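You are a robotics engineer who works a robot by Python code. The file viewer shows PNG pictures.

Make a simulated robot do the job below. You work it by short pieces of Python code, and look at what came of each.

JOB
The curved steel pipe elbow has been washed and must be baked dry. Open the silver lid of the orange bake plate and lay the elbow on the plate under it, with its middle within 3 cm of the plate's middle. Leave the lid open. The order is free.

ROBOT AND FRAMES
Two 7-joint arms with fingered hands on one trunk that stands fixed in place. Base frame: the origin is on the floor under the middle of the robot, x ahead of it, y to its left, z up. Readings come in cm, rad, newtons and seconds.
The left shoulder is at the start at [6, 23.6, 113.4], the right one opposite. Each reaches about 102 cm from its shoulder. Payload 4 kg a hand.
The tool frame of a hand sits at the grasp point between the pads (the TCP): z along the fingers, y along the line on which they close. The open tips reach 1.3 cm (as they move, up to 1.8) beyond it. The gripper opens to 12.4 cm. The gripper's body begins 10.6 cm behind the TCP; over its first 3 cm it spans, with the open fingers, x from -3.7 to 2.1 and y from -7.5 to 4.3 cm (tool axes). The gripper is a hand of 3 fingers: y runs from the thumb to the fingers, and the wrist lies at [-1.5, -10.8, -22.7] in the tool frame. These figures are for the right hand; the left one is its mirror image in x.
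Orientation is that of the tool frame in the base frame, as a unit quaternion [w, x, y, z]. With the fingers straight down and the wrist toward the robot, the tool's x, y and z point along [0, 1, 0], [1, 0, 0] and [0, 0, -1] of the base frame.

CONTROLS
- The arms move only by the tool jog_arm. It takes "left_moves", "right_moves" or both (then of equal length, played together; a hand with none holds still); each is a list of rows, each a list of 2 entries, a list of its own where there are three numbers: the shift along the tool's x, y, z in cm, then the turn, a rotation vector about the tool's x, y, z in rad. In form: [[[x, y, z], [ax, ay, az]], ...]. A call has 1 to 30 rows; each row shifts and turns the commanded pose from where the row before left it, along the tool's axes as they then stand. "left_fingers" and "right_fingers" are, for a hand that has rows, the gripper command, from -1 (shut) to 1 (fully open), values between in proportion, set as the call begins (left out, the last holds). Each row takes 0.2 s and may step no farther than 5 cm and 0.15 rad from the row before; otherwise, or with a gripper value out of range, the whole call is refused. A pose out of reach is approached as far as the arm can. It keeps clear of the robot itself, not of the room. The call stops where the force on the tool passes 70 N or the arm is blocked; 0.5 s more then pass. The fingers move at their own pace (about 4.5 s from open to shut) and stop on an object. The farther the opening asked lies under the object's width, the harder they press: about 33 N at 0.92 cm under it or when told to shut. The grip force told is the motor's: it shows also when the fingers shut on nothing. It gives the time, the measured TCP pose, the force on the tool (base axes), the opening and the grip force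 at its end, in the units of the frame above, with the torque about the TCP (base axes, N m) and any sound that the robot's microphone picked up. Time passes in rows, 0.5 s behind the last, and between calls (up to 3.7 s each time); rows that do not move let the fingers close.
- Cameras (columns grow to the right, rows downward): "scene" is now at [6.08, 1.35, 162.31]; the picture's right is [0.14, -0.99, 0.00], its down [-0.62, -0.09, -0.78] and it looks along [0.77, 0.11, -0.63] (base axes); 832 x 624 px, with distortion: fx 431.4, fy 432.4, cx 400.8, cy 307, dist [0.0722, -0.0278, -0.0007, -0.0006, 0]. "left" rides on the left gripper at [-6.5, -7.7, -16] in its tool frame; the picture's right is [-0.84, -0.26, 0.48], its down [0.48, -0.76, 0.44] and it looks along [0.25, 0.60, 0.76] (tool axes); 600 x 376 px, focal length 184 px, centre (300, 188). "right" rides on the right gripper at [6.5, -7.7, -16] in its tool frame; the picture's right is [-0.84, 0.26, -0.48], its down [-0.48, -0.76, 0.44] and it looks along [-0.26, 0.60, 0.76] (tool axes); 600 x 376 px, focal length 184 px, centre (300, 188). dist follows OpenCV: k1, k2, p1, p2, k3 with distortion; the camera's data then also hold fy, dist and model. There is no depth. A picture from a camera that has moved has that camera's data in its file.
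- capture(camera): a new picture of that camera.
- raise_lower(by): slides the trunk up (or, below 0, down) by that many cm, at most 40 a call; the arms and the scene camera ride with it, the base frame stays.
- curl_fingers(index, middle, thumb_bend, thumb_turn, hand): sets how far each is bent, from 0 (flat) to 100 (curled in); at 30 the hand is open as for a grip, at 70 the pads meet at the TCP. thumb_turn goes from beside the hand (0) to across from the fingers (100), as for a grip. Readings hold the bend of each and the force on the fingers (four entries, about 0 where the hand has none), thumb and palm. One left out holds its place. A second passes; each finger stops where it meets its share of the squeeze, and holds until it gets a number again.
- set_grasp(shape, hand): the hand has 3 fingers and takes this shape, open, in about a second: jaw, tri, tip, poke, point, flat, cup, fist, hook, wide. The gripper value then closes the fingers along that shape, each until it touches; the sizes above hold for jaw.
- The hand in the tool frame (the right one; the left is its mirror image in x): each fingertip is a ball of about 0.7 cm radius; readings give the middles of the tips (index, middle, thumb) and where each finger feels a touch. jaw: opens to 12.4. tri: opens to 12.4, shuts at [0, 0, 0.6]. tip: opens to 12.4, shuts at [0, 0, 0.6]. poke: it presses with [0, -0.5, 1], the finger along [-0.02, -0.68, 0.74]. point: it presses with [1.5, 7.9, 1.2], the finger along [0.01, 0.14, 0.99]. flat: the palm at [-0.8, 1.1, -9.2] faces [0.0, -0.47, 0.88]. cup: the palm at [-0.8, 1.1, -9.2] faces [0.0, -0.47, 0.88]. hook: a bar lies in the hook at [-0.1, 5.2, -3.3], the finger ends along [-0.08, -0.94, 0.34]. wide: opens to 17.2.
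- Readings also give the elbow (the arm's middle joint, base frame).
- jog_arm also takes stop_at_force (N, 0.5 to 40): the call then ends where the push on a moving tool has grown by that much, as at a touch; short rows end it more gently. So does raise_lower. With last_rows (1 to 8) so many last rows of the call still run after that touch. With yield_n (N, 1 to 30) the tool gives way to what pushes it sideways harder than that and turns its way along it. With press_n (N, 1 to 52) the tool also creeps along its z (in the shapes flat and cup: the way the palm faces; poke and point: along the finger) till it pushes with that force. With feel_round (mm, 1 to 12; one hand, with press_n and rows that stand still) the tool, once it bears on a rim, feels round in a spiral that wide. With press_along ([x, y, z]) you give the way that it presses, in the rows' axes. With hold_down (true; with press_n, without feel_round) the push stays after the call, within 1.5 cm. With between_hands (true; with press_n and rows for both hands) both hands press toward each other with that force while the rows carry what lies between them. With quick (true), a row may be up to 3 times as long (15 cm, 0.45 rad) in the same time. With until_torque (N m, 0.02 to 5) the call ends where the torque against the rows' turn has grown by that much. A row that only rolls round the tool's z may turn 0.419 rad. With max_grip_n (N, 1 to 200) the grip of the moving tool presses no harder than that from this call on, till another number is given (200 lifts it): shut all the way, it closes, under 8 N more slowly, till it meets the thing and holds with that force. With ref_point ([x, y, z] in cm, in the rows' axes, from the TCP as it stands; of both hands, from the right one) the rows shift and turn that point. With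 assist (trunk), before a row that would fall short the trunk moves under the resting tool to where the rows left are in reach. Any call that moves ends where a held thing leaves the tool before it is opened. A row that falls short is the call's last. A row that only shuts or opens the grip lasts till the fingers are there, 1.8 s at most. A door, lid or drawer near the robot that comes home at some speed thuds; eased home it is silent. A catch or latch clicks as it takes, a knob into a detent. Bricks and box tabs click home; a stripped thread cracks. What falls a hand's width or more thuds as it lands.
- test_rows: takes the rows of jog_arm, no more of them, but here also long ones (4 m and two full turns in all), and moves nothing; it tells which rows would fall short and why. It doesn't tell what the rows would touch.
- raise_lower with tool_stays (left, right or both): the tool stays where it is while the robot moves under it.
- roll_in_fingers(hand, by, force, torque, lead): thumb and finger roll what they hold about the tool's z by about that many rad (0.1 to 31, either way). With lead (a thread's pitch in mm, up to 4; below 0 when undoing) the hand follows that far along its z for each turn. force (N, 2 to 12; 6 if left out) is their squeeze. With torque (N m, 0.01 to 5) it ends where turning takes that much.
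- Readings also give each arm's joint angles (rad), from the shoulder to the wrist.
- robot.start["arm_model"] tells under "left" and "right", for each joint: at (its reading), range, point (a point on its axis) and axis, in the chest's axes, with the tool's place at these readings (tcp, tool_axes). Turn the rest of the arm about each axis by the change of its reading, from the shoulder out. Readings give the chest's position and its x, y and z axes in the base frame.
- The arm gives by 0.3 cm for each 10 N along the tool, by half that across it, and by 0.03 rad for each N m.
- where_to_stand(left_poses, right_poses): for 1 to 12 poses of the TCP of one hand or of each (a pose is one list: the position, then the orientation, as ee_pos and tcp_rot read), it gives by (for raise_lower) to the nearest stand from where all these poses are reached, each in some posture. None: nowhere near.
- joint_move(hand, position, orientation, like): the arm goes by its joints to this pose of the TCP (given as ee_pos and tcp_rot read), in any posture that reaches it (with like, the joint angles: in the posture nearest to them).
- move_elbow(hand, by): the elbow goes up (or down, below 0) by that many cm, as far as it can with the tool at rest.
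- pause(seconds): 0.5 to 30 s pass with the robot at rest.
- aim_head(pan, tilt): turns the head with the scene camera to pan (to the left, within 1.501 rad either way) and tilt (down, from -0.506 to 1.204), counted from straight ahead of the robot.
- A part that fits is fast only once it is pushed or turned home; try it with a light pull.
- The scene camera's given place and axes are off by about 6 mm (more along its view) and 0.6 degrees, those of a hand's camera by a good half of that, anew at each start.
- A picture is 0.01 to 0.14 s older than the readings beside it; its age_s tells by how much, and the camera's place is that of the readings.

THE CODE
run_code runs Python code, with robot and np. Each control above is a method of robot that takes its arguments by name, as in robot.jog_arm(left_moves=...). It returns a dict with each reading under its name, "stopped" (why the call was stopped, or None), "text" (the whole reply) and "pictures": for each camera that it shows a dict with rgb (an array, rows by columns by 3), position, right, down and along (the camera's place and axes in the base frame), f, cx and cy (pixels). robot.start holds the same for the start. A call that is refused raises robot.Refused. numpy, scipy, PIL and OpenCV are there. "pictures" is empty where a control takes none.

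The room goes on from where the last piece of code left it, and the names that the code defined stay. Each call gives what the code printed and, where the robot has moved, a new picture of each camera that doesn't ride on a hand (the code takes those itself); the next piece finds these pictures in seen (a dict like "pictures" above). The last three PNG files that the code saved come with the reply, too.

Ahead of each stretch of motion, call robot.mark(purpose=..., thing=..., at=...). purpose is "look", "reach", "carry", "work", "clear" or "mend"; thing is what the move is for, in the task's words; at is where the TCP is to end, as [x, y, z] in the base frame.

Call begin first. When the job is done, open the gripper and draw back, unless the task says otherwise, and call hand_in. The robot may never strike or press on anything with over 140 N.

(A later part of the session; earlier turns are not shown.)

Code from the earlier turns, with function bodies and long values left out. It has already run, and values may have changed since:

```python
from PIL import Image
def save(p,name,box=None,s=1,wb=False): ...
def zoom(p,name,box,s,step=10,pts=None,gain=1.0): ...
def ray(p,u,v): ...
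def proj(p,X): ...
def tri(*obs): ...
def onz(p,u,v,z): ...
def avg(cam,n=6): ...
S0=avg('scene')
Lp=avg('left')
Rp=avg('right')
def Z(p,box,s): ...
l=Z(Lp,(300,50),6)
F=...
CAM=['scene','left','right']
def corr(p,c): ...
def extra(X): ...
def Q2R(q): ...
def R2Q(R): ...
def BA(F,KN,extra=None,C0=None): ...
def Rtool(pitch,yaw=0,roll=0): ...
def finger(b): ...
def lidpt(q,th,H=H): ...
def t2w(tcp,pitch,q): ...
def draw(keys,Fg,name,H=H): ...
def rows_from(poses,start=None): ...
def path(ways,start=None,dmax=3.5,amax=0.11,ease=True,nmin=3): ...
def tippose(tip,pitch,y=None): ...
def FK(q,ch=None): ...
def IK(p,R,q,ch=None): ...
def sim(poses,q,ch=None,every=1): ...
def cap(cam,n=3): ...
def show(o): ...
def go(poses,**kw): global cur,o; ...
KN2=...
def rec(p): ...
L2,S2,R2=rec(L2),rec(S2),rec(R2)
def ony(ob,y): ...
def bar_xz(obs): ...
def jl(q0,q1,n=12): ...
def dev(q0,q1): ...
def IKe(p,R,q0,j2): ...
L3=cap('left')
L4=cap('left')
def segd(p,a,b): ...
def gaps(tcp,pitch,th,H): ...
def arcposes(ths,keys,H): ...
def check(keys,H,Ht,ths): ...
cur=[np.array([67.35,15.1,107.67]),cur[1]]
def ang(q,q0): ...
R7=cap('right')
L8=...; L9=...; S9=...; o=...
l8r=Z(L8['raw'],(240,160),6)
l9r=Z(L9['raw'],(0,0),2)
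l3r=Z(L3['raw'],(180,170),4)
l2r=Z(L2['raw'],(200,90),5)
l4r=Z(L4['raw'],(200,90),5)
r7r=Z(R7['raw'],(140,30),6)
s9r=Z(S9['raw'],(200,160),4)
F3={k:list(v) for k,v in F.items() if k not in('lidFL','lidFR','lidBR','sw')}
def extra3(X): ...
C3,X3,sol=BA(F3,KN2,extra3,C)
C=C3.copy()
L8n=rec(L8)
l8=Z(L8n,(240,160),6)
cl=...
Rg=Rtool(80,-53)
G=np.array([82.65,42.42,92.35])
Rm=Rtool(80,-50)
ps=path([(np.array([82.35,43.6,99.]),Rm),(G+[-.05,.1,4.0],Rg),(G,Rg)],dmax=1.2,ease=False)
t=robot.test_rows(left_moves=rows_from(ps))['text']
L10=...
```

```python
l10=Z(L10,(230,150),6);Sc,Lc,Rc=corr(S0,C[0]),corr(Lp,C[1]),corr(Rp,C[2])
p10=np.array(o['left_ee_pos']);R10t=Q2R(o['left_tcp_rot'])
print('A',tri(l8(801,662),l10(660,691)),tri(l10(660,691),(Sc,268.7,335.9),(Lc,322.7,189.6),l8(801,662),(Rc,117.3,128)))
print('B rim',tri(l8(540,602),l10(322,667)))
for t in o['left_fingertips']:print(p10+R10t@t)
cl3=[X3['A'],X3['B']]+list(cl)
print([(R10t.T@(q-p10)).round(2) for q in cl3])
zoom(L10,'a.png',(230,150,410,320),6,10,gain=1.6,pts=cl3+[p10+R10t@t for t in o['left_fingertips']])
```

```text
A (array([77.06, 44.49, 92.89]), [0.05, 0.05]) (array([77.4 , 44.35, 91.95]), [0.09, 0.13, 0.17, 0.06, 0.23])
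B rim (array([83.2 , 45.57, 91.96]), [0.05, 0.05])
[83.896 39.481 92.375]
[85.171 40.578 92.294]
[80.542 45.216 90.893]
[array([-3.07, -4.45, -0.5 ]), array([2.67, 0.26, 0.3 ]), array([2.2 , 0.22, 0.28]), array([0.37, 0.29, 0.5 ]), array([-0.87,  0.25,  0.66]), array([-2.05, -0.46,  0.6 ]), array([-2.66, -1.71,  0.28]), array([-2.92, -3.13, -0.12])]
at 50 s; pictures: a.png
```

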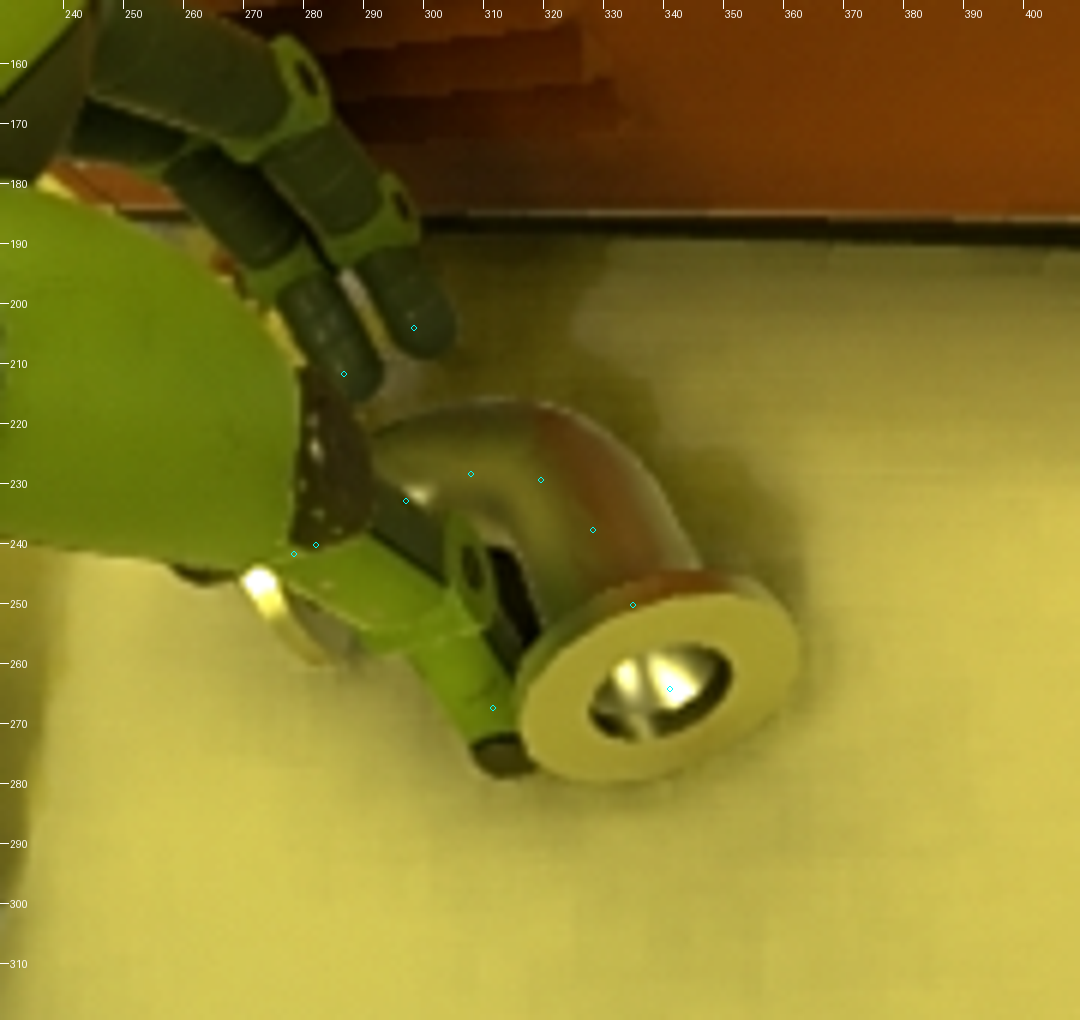

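```python
G2=G+Rg@np.array([0,.15,.25])
ps=[(G+(G2-G)*u,Rg) for u in(.1,.3,.6,.85,1,1,1,1,1)]
robot.mark(purpose='reach',thing='steel pipe elbow',at=[float(x) for x in G2])
go(ps,left_fingers=-1,max_grip_n=14)
L11=cap('left');zoom(L11,'a.png',(230,150,410,320),6,10,gain=1.6)
```

```text
stopped: None
time: 53.3
left_ee_pos: [82.67, 42.52, 92.38]
left_tcp_rot: [0.083, 0.944, 0.319, 0.025]
left_wrist_force: [-1.8, 0.5, 4.4]
left_mean force: [-1.85, 0.8, 4.03]
left_ft_torque: [-0.01, 0.04, 0.01]
left_finger_gap: 2.23
left_grip_force: 13.7
left_shape: jaw
left_bend: [63.0, 63.0, 62.0, 100.0]
left_finger forces: [7.2, 5.4, 0.1, 0.0, 14.2, 0.1]
left_fingertips: [[-0.77, 1.84, 0.55], [0.89, 1.77, 0.43], [0.01, -1.78, 0.83]]
left_touch: [[-0.78, 1.41, 0.65], [0.89, 1.28, 0.63], [0.03, -1.06, 0.32]]
left_joint angles: [0.6, 1.213, 0.731, 0.602, -0.216, 1.103, -1.351]
left_elbow: [39.13, 45.51, 117.25]
left joints allow a turn about the tool's z of: [0.0, -2.793]
trunk travel left (down, up): [-49.7, 9.3]
chest position: [0.25, 0.18, 113.29]
aim [82.765 42.267 92.13 ] rot err [-0.003  0.005  0.005]
at 53 s; pictures: scene, a.png
```

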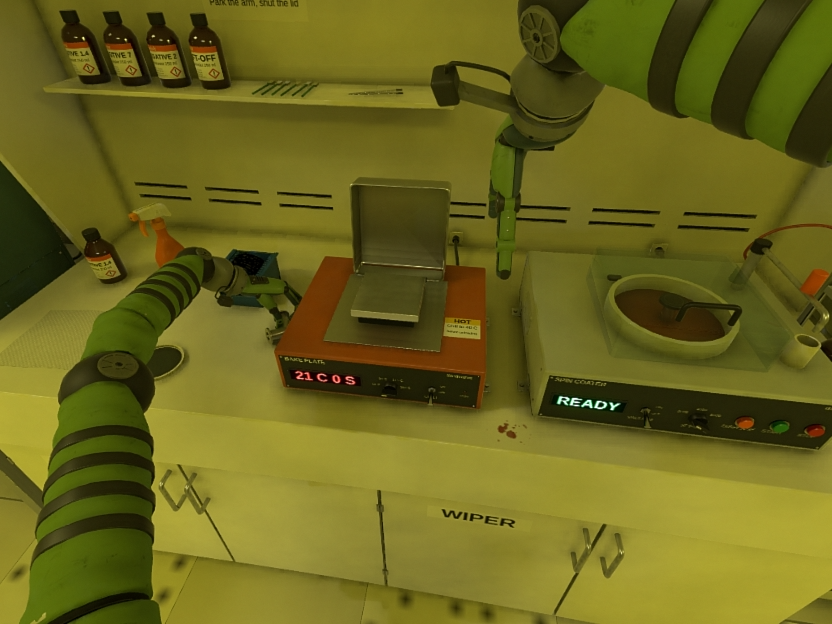

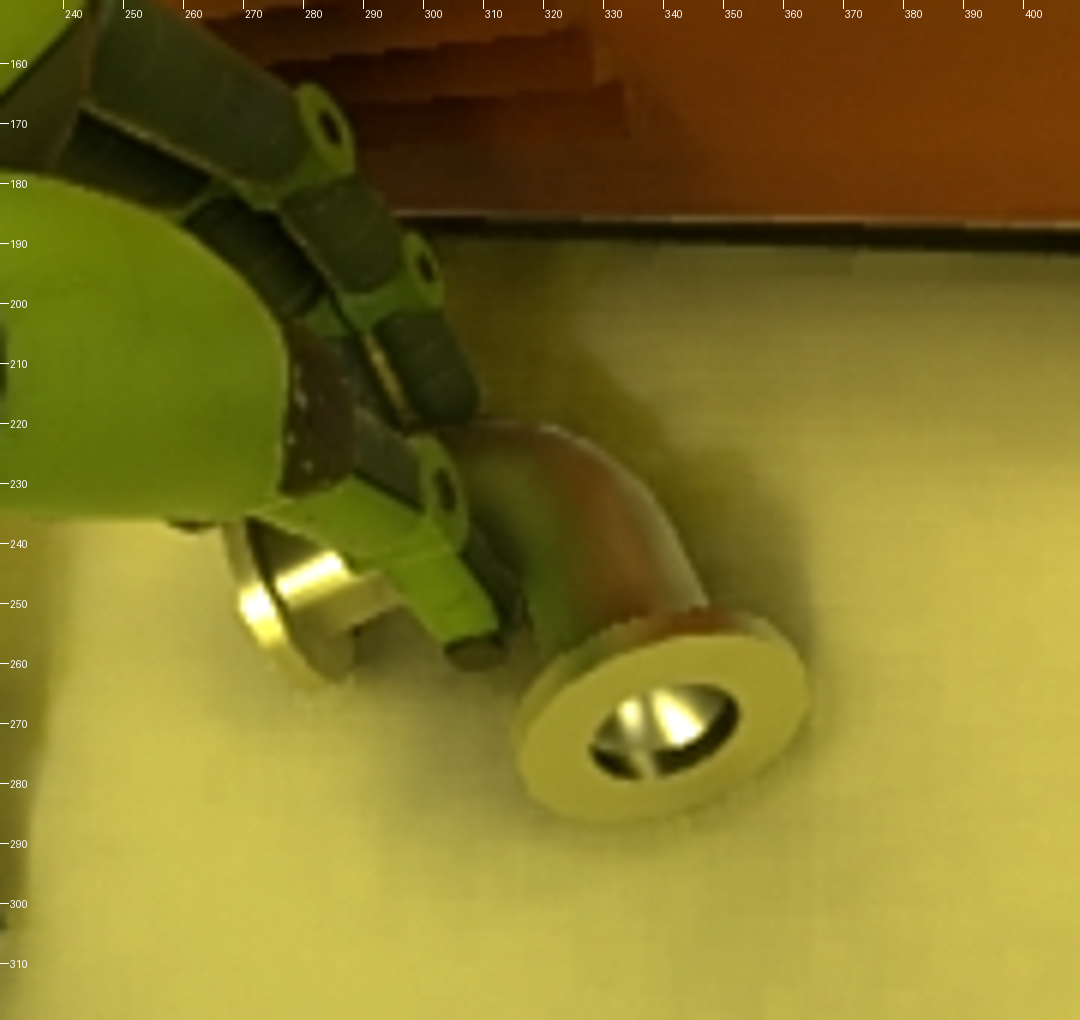

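```python
PL=np.array([81.25,14.5,108.9])
hov=PL+[0,0,2.6]
ps=path([(G2+[0,0,8],Rg),(G2+[-.3,-1.8,16.5],Rg),(np.array([81.8,32,114.5]),Rg),(np.array([81.4,20,114.5]),Rg),(PL+[0,.9,4.2],Rg),(hov,Rg)],dmax=2.6)
t=robot.test_rows(left_moves=rows_from(ps))['text'];print(len(ps),t)
_=sim(ps,np.array(o['left_joint angles']),every=3)
if t.startswith('every row'):
    robot.mark(purpose='carry',thing='steel pipe elbow',at=[float(x) for x in PL])
    go(ps)
    L12=cap('left');S12=cap('scene');R12=cap('right')
    zoom(L12,'a.png',(200,130,480,376),4,10,gain=1.6)
    zoom(S12,'b.png',(335,240,445,335),9,10,gain=1.6)
    zoom(R12,'c.png',(165,100,265,190),10,10,gain=1.8)
```

```text
20 every row is in reach
left fingertips at the last pose, as now bent (base frame): [[81.7, 12.7, 111.3], [83.1, 13.7, 111.3], [80.2, 16.0, 110.4]]
[82.8 42.3 93. ] [ 0.59  1.22  0.73  0.57 -0.22  1.12 -1.36] 0.0 elbow [ 39.  45. 117.] wrist [ 75.  55. 113.]
[82.8 42.3 99.8] [ 0.55  1.15  0.73  0.52 -0.22  1.21 -1.3 ] 0.0 elbow [ 39.  44. 120.] wrist [ 75.  55. 120.]
[ 82.5  40.9 107.5] [ 0.48  1.08  0.73  0.47 -0.22  1.3  -1.22] 0.0 elbow [ 39.  43. 124.] wrist [ 75.  53. 128.]
[ 82.1  36.  113.1] [ 0.45  0.97  0.73  0.61 -0.22  1.24 -1.11] 0.0 elbow [ 38.  42. 128.] wrist [ 75.  49. 134.]
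[ 81.7  28.8 114.5] [ 0.41  0.89  0.72  0.82 -0.22  1.09 -1.  ] 0.0 elbow [ 37.  41. 131.] wrist [ 74.  41. 135.]
[ 81.4  21.  114.5] [ 0.34  0.86  0.7   0.95 -0.25  0.96 -0.89] 0.0 elbow [ 37.  39. 133.] wrist [ 74.  34. 135.]
[ 81.2  14.9 112.4] [ 0.27  0.87  0.67  1.04 -0.27  0.84 -0.81] 0.0 elbow [ 38.  37. 133.] wrist [ 74.  27. 133.]
[ 81.2  14.5 111.5] [ 0.28  0.87  0.66  1.06 -0.27  0.82 -0.81] 0.01 elbow [ 38.  37. 133.] wrist [ 74.  27. 132.]
stopped: None
time: 57.8
left_ee_pos: [81.09, 14.72, 111.58]
left_tcp_rot: [0.083, 0.944, 0.319, 0.025]
left_wrist_force: [-0.2, 0.5, -2.4]
left_ft_torque: [-0.03, 0.01, -0.02]
left_finger_gap: 2.16
left_grip_force: 13.9
left_shape: jaw
left_bend: [63.0, 63.0, 63.0, 100.0]
left_finger forces: [7.2, 5.1, 0.0, 0.0, 12.1, 0.0]
left_fingertips: [[-0.77, 1.84, 0.55], [0.97, 1.83, 0.5], [0.01, -1.78, 0.83]]
left_touch: [[-0.77, 1.39, 0.58], [0.95, 1.27, 0.61], [-0.01, -1.07, 0.4]]
left_joint angles: [0.279, 0.86, 0.667, 1.079, -0.272, 0.815, -0.805]
left_elbow: [37.52, 37.76, 133.35]
left joints allow a turn about the tool's z of: [0.524, -2.443]
trunk travel left (down, up): [-49.7, 9.3]
chest position: [0.29, 0.1, 113.35]
aim [ 81.25  14.5  111.5 ] rot err [-0.003  0.005  0.005]
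at 58 s; pictures: scene, a.png, b.png, c.png
```

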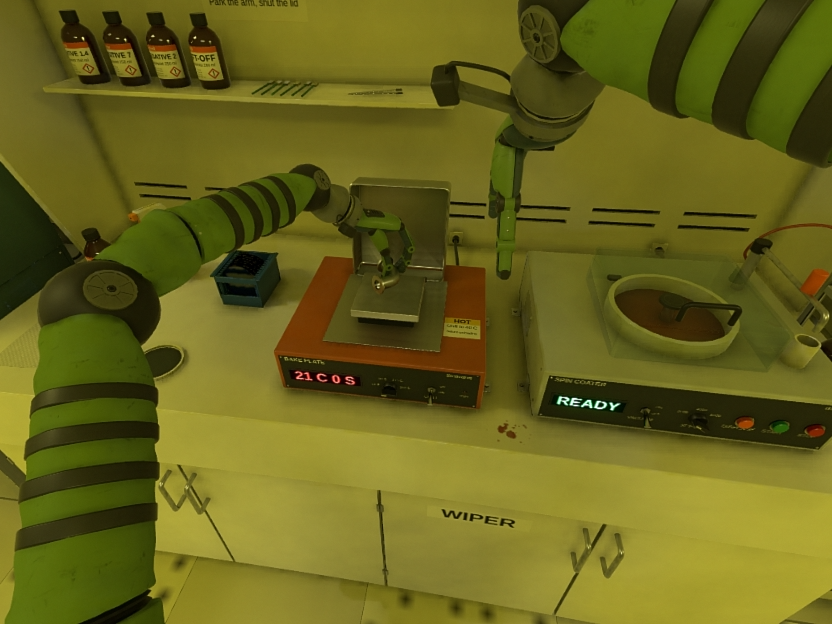

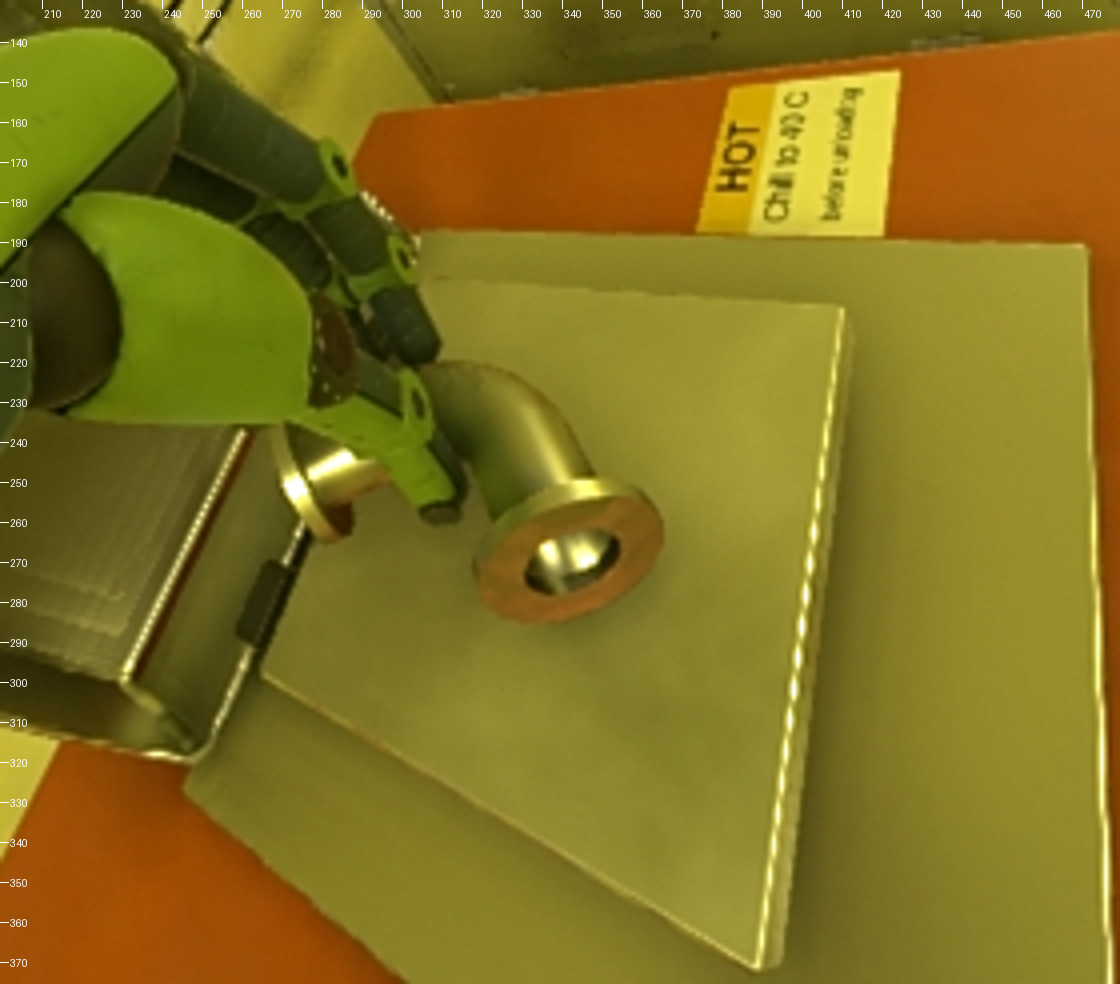

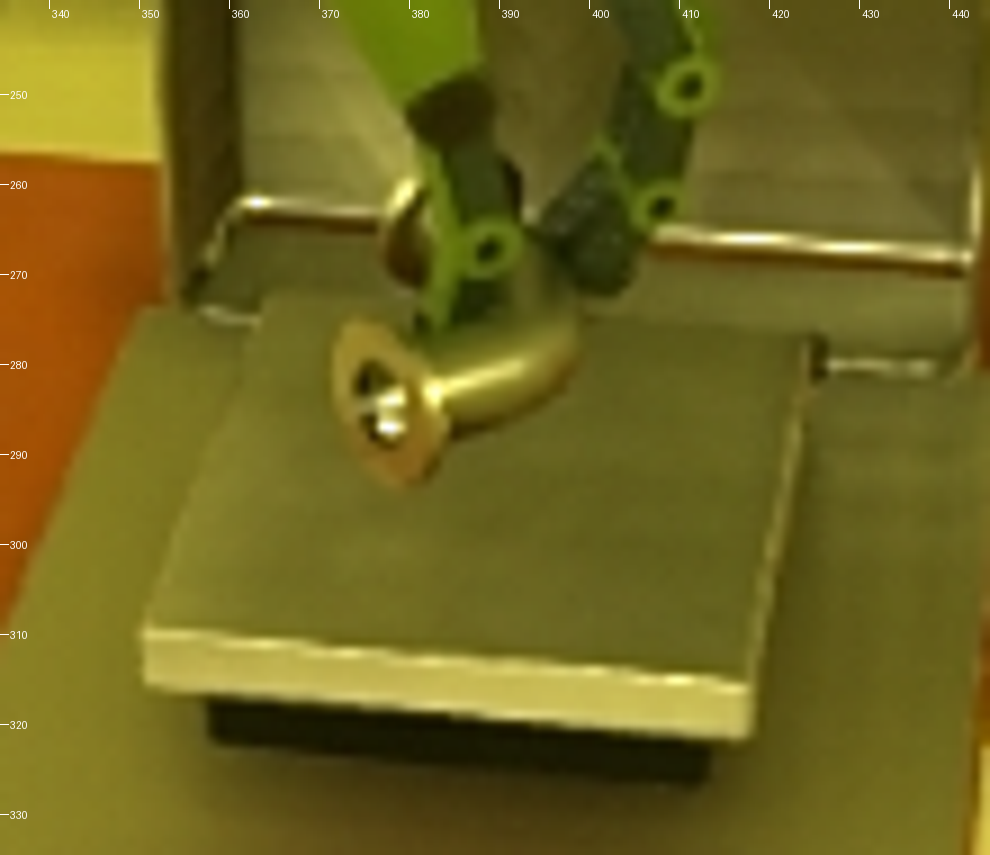

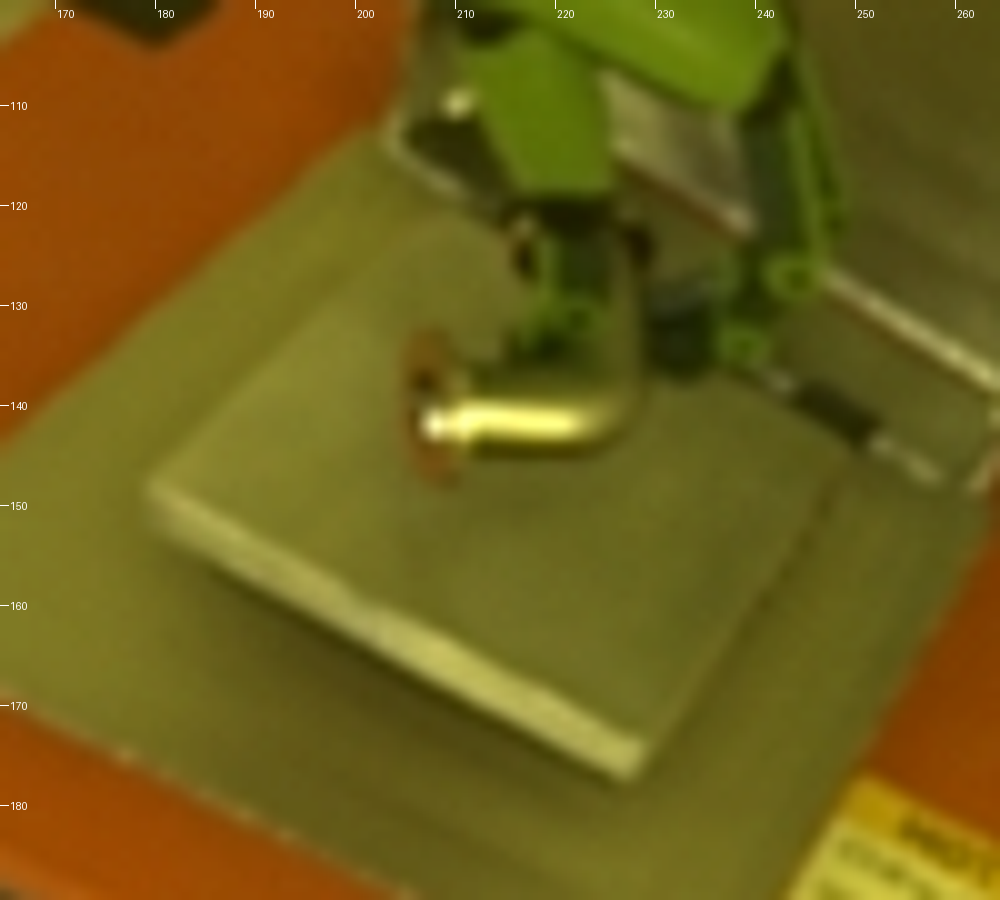

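```python
l12=Z(L12,(200,130),4);s12=Z(S12,(335,240),9);r12=Z(R12,(165,100),10)
print('A',tri(l12(571,561),s12(381,404),r12(428,406)))
print('FL',tri(l12(759,970),s12(141,627),r12(146,480)),'FR',tri(l12(843,307),s12(752,685),r12(648,745)),'BL',tri(l12(260,678),s12(266,295)))
dz=[.5,1.0,1.45,1.8,2.05,2.25,2.45,2.65,2.85,3.05,3.25,3.45]
ps=[(hov-[0,0,d],Rg) for d in dz]
robot.mark(purpose='carry',thing='steel pipe elbow',at=[float(x) for x in PL])
go(ps,stop_at_force=4)
L13=cap('left');S13=cap('scene')
zoom(L13,'a.png',(200,130,480,376),4,10,gain=1.6)
zoom(S13,'b.png',(335,240,445,335),9,10,gain=1.6)
```

```text
A (array([ 75.89,  16.8 , 111.09]), [0.02, 0.07, 0.07])
FL (array([ 72.43,  21.86, 106.89]), [0.04, 0.06, 0.06]) FR (array([ 72.58,   8.07, 106.69]), [0.13, 0.1, 0.17]) BL (array([ 85.99,  22.03, 106.69]), [0.01, 0.01])
stopped: stopped in row 10 (left hand): the force on the tool changed by as much as was asked; the commanded pose now lies on the row's line, as far along as the tool got
time: 60.2
left_ee_pos: [81.19, 14.64, 109.16]
left_tcp_rot: [0.084, 0.944, 0.318, 0.023]
left_wrist_force: [0.0, -0.5, 2.4]
left_ft_torque: [-0.03, 0.0, 0.02]
left_finger_gap: 2.31
left_grip_force: 13.9
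left_shape: jaw
left_bend: [63.0, 63.0, 62.0, 100.0]
left_finger forces: [7.3, 5.8, 0.0, 0.0, 12.8, 0.0]
left_fingertips: [[-0.77, 1.84, 0.55], [0.97, 1.83, 0.5], [0.01, -1.78, 0.83]]
left_touch: [[-0.83, 1.44, 0.6], [0.91, 1.36, 0.55], [0.01, -1.07, 0.32]]
left_joint angles: [0.295, 0.88, 0.661, 1.107, -0.272, 0.775, -0.822]
left_elbow: [37.86, 38.11, 132.53]
left joints allow a turn about the tool's z of: [0.698, -2.618]
trunk travel left (down, up): [-49.7, 9.3]
chest position: [0.27, 0.09, 113.34]
stopped in row 10 (left hand): the force on the tool changed by as much as was asked; the commanded pose now lies on the row's line, as far along as the tool got
aim [ 81.25  14.5  108.05] rot err [-0.006  0.008  0.003]
at 60 s; pictures: scene, a.png, b.png
```

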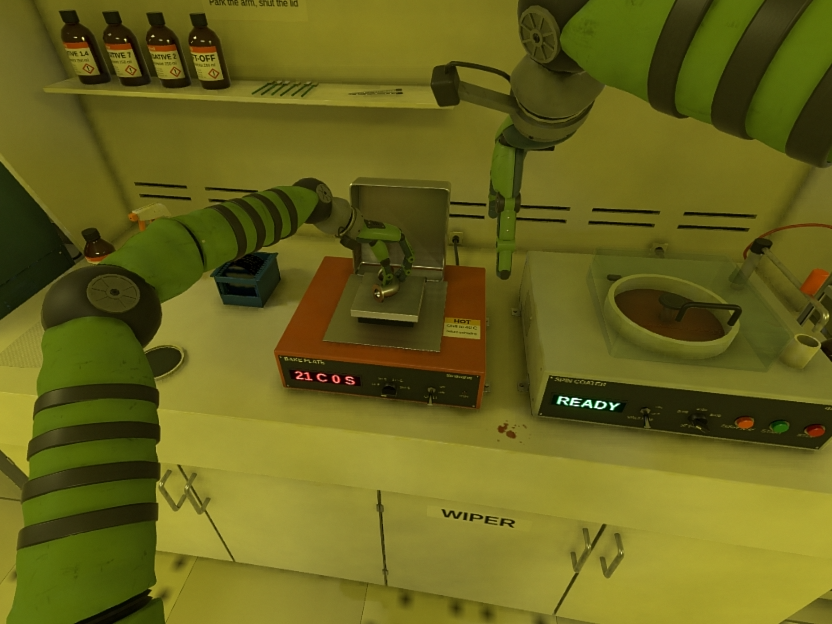

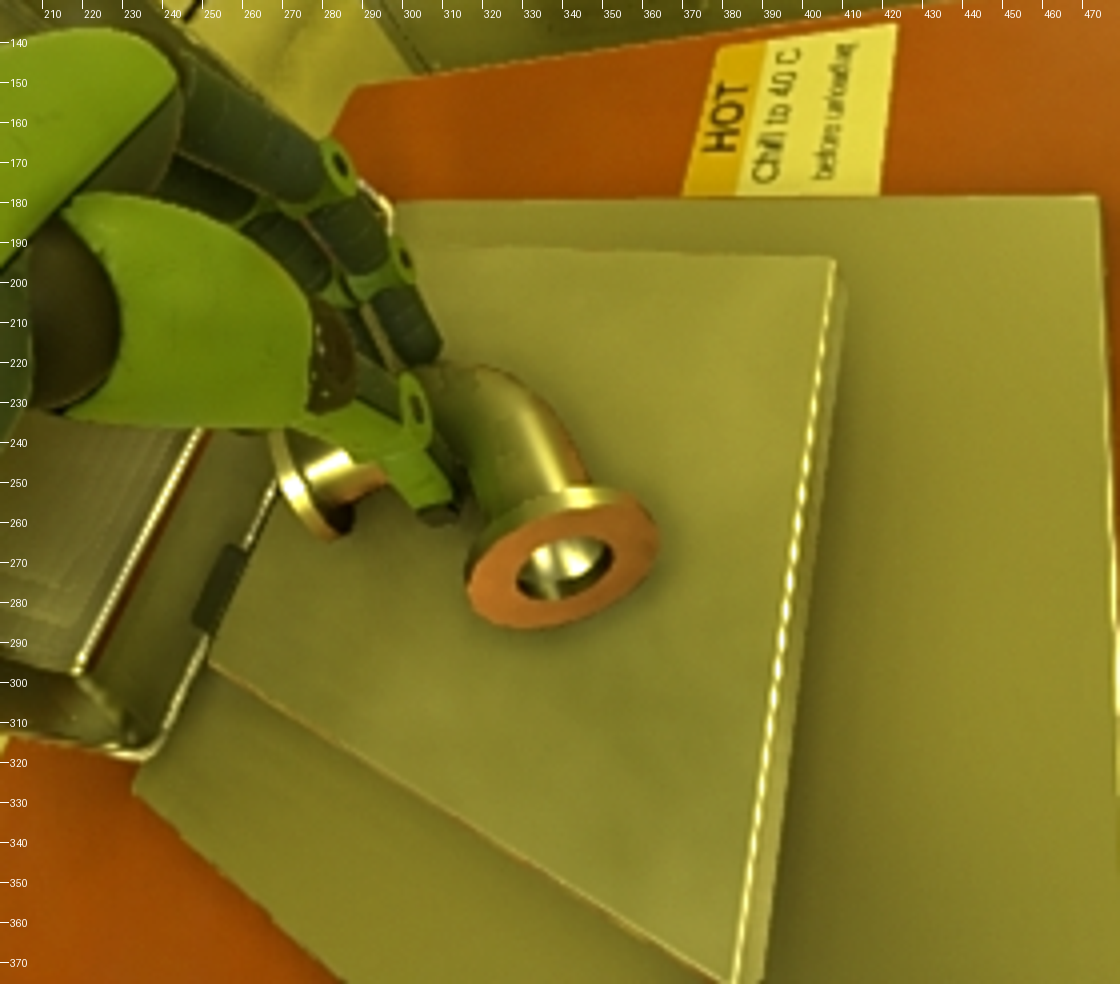

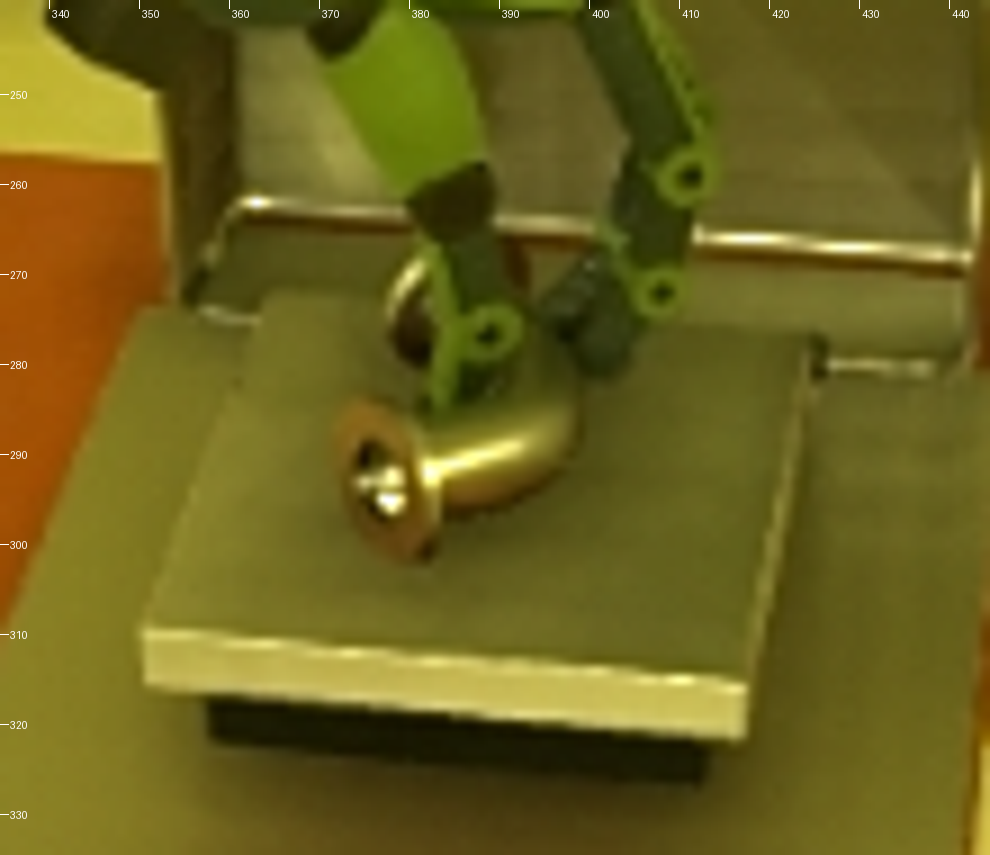

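```python
cur[1]=Rg;c0=cur[0].copy()
END=np.array([62.,36,126])
robot.mark(purpose='clear',thing='steel pipe elbow',at=[float(x) for x in END])
ps=[(c0+[0,0,d],Rg) for d in(0,0,0.03,.08,.15,.3,.6,1.3,2.5,4.0,5.6)]
go(ps,left_fingers=-0.22)
if o['stopped'] is None and o['left_finger_gap']>4:
    ps=path([(c0+[-3,2,10.5],Rtool(80,-50)),(END,Rtool(82,-22))],dmax=3.)
    t=robot.test_rows(left_moves=rows_from(ps))['text'];print(len(ps),t)
    if t.startswith('every row'): go(ps,left_fingers=1)
L14=cap('left');S14=cap('scene',5);R14=cap('right')
zoom(L14,'a.png',(260,60,500,260),5,10,gain=1.6)
zoom(S14,'b.png',(335,240,445,335),9,10,gain=1.6)
zoom(R14,'c.png',(165,100,265,190),10,10,gain=1.8)
```

```text
stopped: None
time: 64.6
left_ee_pos: [81.19, 14.74, 114.88]
left_tcp_rot: [0.084, 0.944, 0.318, 0.024]
left_wrist_force: [0.0, -0.4, 0.3]
left_ft_torque: [-0.01, 0.03, -0.04]
left_finger_gap: 4.81
left_grip_force: 0.0
left_shape: jaw
left_bend: [55.0, 55.0, 54.0, 100.0]
left_finger forces: [0.1, 0.0, 0.1, 0.0, 0.0, 0.1]
left_fingertips: [[-0.74, 3.07, 0.5], [0.92, 3.12, 0.55], [0.1, -3.23, 0.74]]
left_joint angles: [0.248, 0.843, 0.66, 1.016, -0.262, 0.883, -0.791]
left_elbow: [37.36, 36.77, 134.05]
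left joints allow a turn about the tool's z of: [0.524, -2.443]
trunk travel left (down, up): [-49.7, 9.3]
chest position: [0.28, 0.1, 113.35]
aim [ 81.19  14.64 114.76] rot err [-0.005  0.006  0.003]
13 every row is in reach
left fingertips at the last pose, as now bent (base frame): [[64.7, 34.1, 125.9], [65.3, 35.7, 125.9], [59.3, 37.3, 124.9]]
stopped: None
time: 67.6
left_ee_pos: [62.11, 35.99, 126.18]
left_tcp_rot: [0.059, 0.827, 0.558, 0.038]
left_wrist_force: [-0.1, 0.3, -0.7]
left_ft_torque: [-0.01, -0.01, 0.01]
left_finger_gap: 11.74
left_grip_force: 0.0
left_shape: jaw
left_bend: [30.0, 30.0, 34.0, 98.0]
left_finger forces: [0.1, 0.0, 0.1, 0.0, 0.0, 0.0]
left_fingertips: [[-0.78, 6.85, 0.47], [0.88, 6.87, 0.46], [-0.01, -6.94, 0.19]]
left_joint angles: [0.691, 0.086, 0.592, 1.637, 0.056, 0.723, -0.66]
left_elbow: [12.62, 39.4, 149.66]
left joints allow a turn about the tool's z of: [1.745, -2.793]
trunk travel left (down, up): [-49.7, 9.3]
chest position: [0.12, -0.02, 113.43]
aim [ 62.  36. 126.] rot err [-0.003  0.     0.   ]
at 73 s; pictures: scene, a.png, b.png, c.png
```

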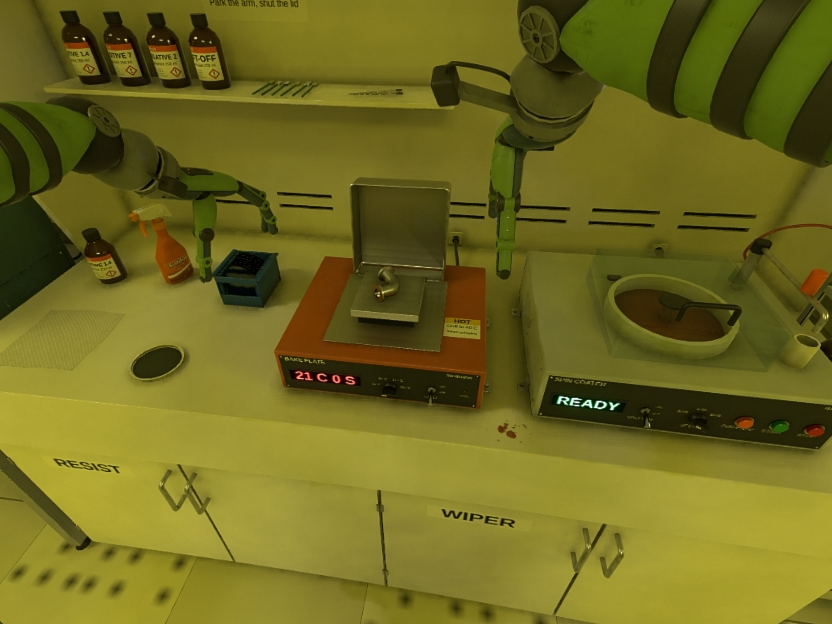

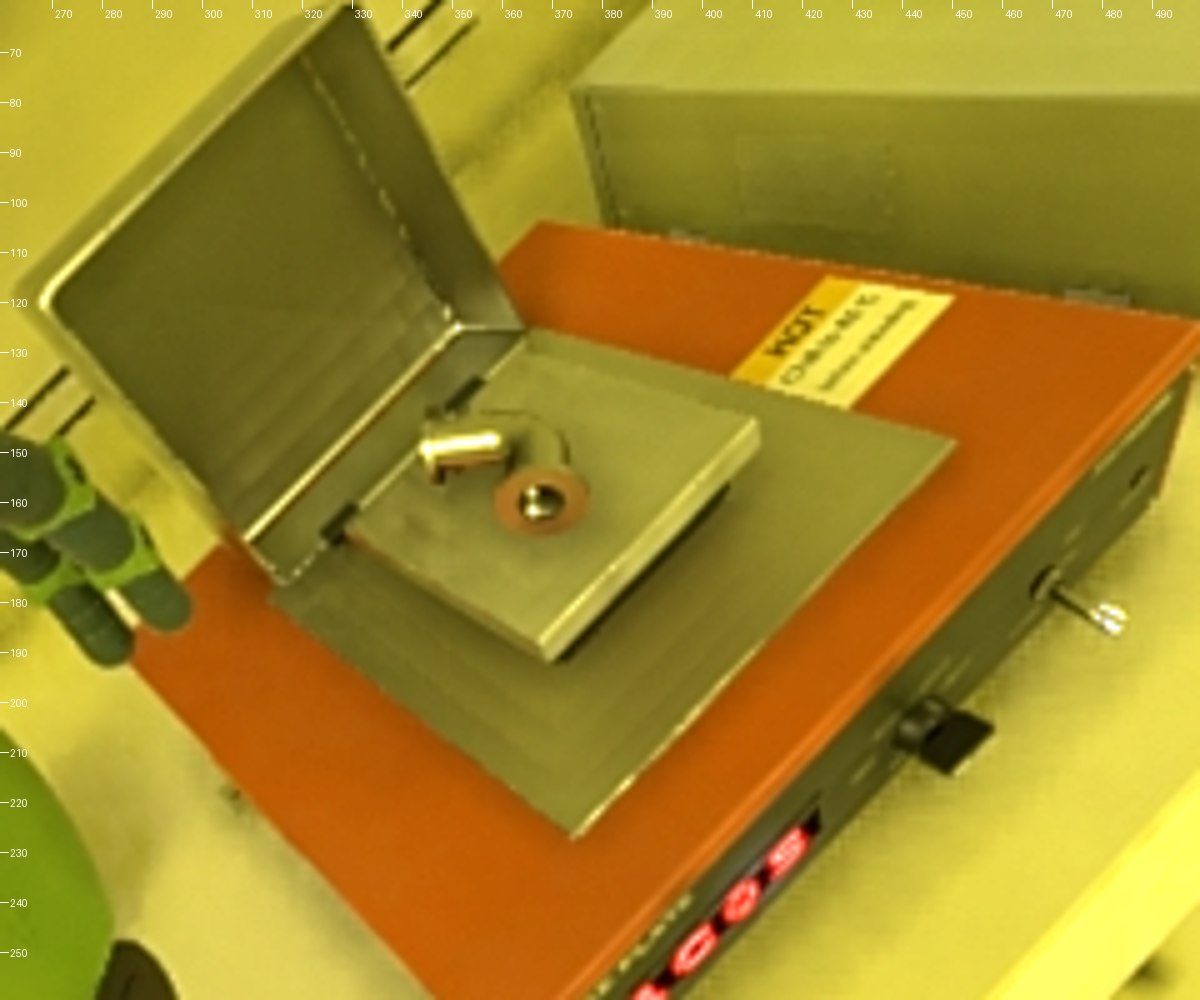

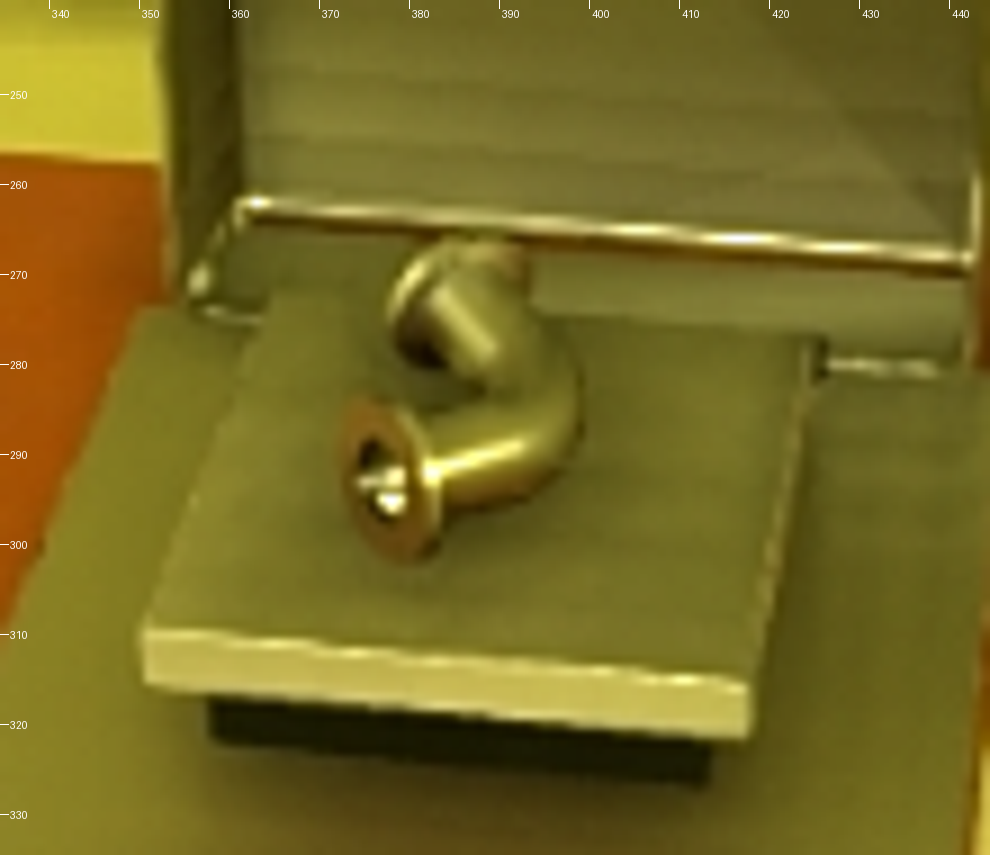

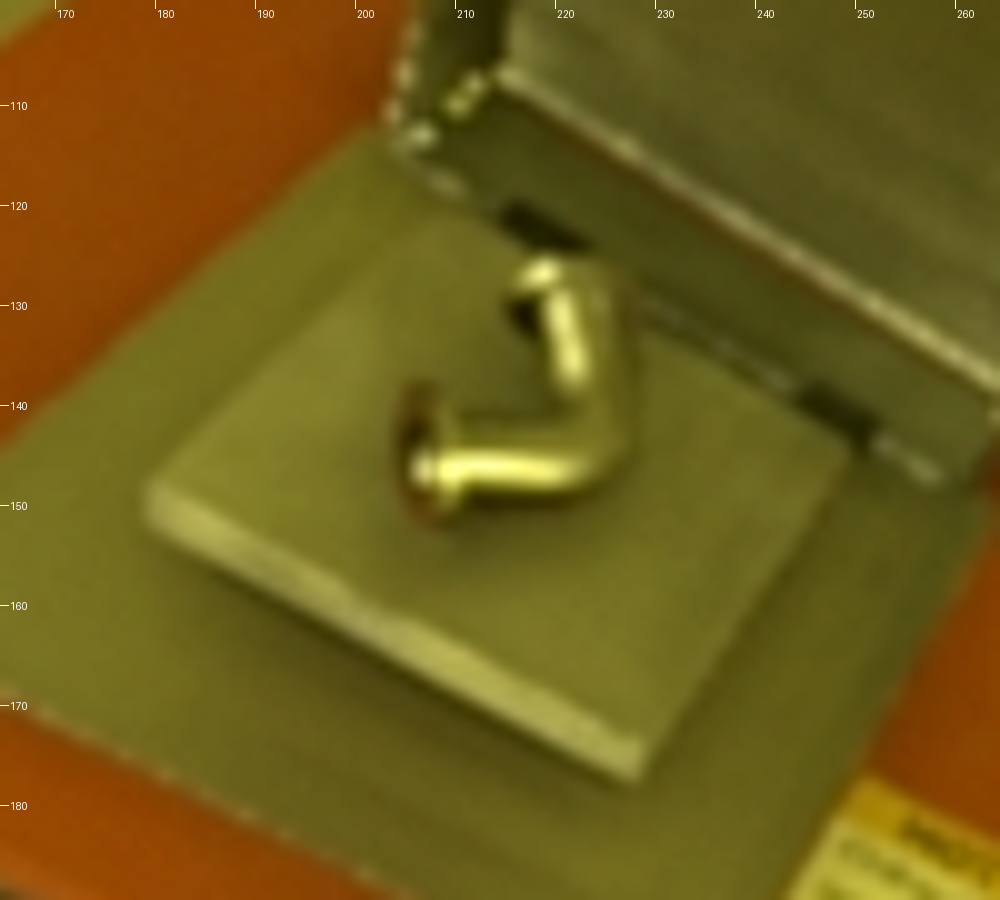

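```python
l=Z(L14,(260,60),5);s=Z(S14,(335,240),9);r=Z(R14,(165,100),10)
A,_=tri(l(542,501),s(382,480),r(422,452));B,_=tri(l(431,445),s(458,300),r(572,300));M,_=tri(l(533,438),s(535,410),r(590,445))
cs=np.array([tri(l(541,645),s(141,627),r(146,480))[0],tri(l(757,417),s(752,685),r(648,745))[0],tri(l(343,527),s(266,295))[0],tri(s(813,337),r(852,447))[0]])
pc=cs.mean(0);mid=(A+B)/4+M/2
print(A,B,M,'plate',pc,'elbow',mid,'offset',np.linalg.norm((mid-pc)[:2]))
Image.fromarray(np.vstack([S0['rgb'][200:460],S14['rgb'][200:460]])).resize((1456,910),Image.BICUBIC).save('a.png')
```

```text
[ 76.12  16.93 108.75] [ 83.68  16.63 108.67] [ 79.5   13.94 108.44] plate [ 79.398  15.062 106.615] elbow [ 79.7    15.36  108.575] offset 0.42427879984745476
at 73 s; pictures: a.png
```

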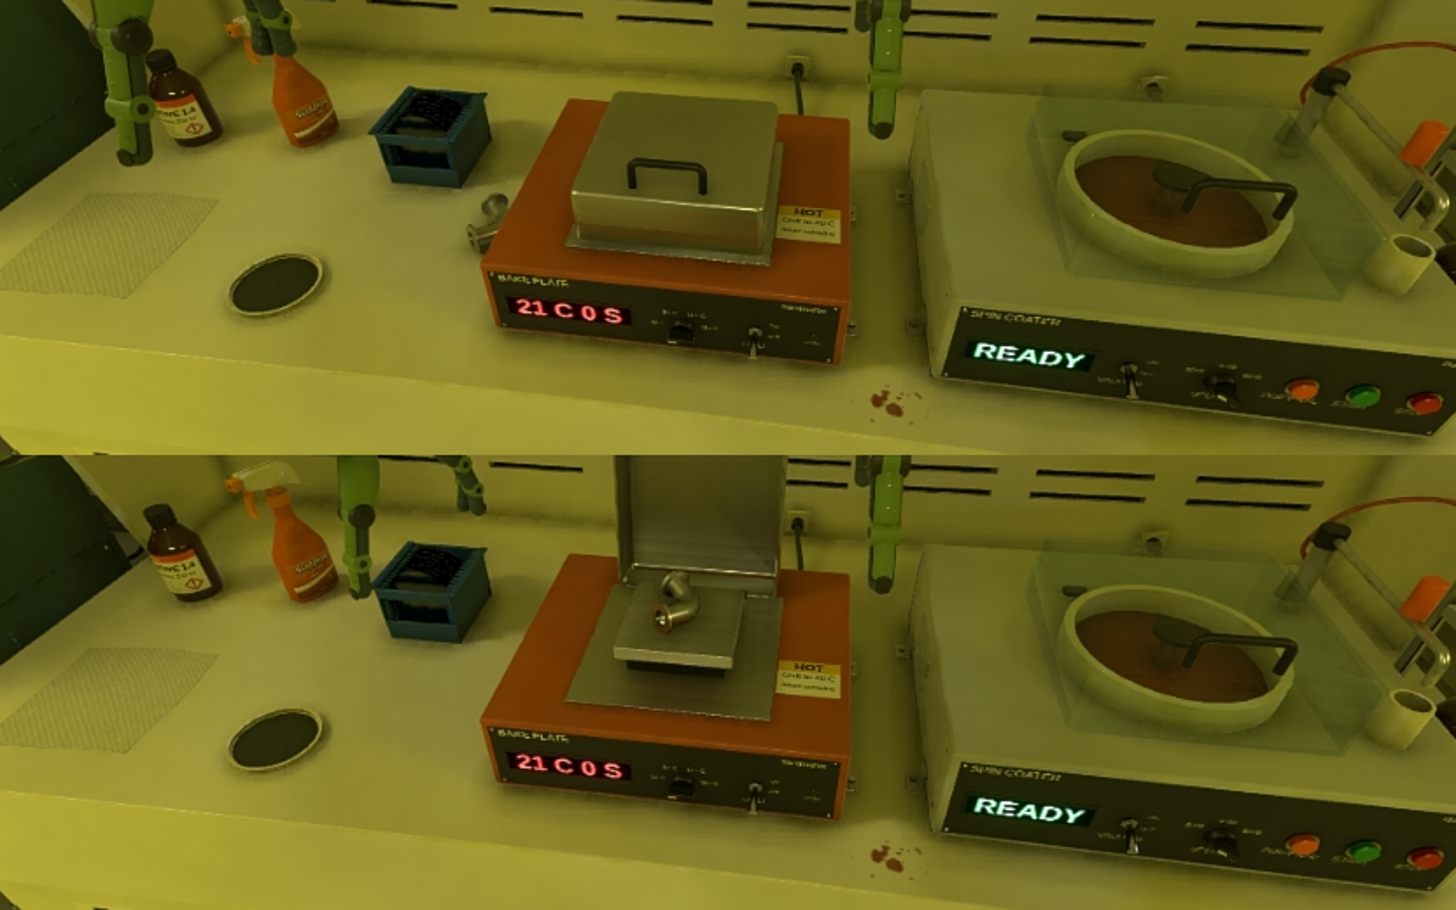

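Request:
hand_in()

```text
Handed in.
```

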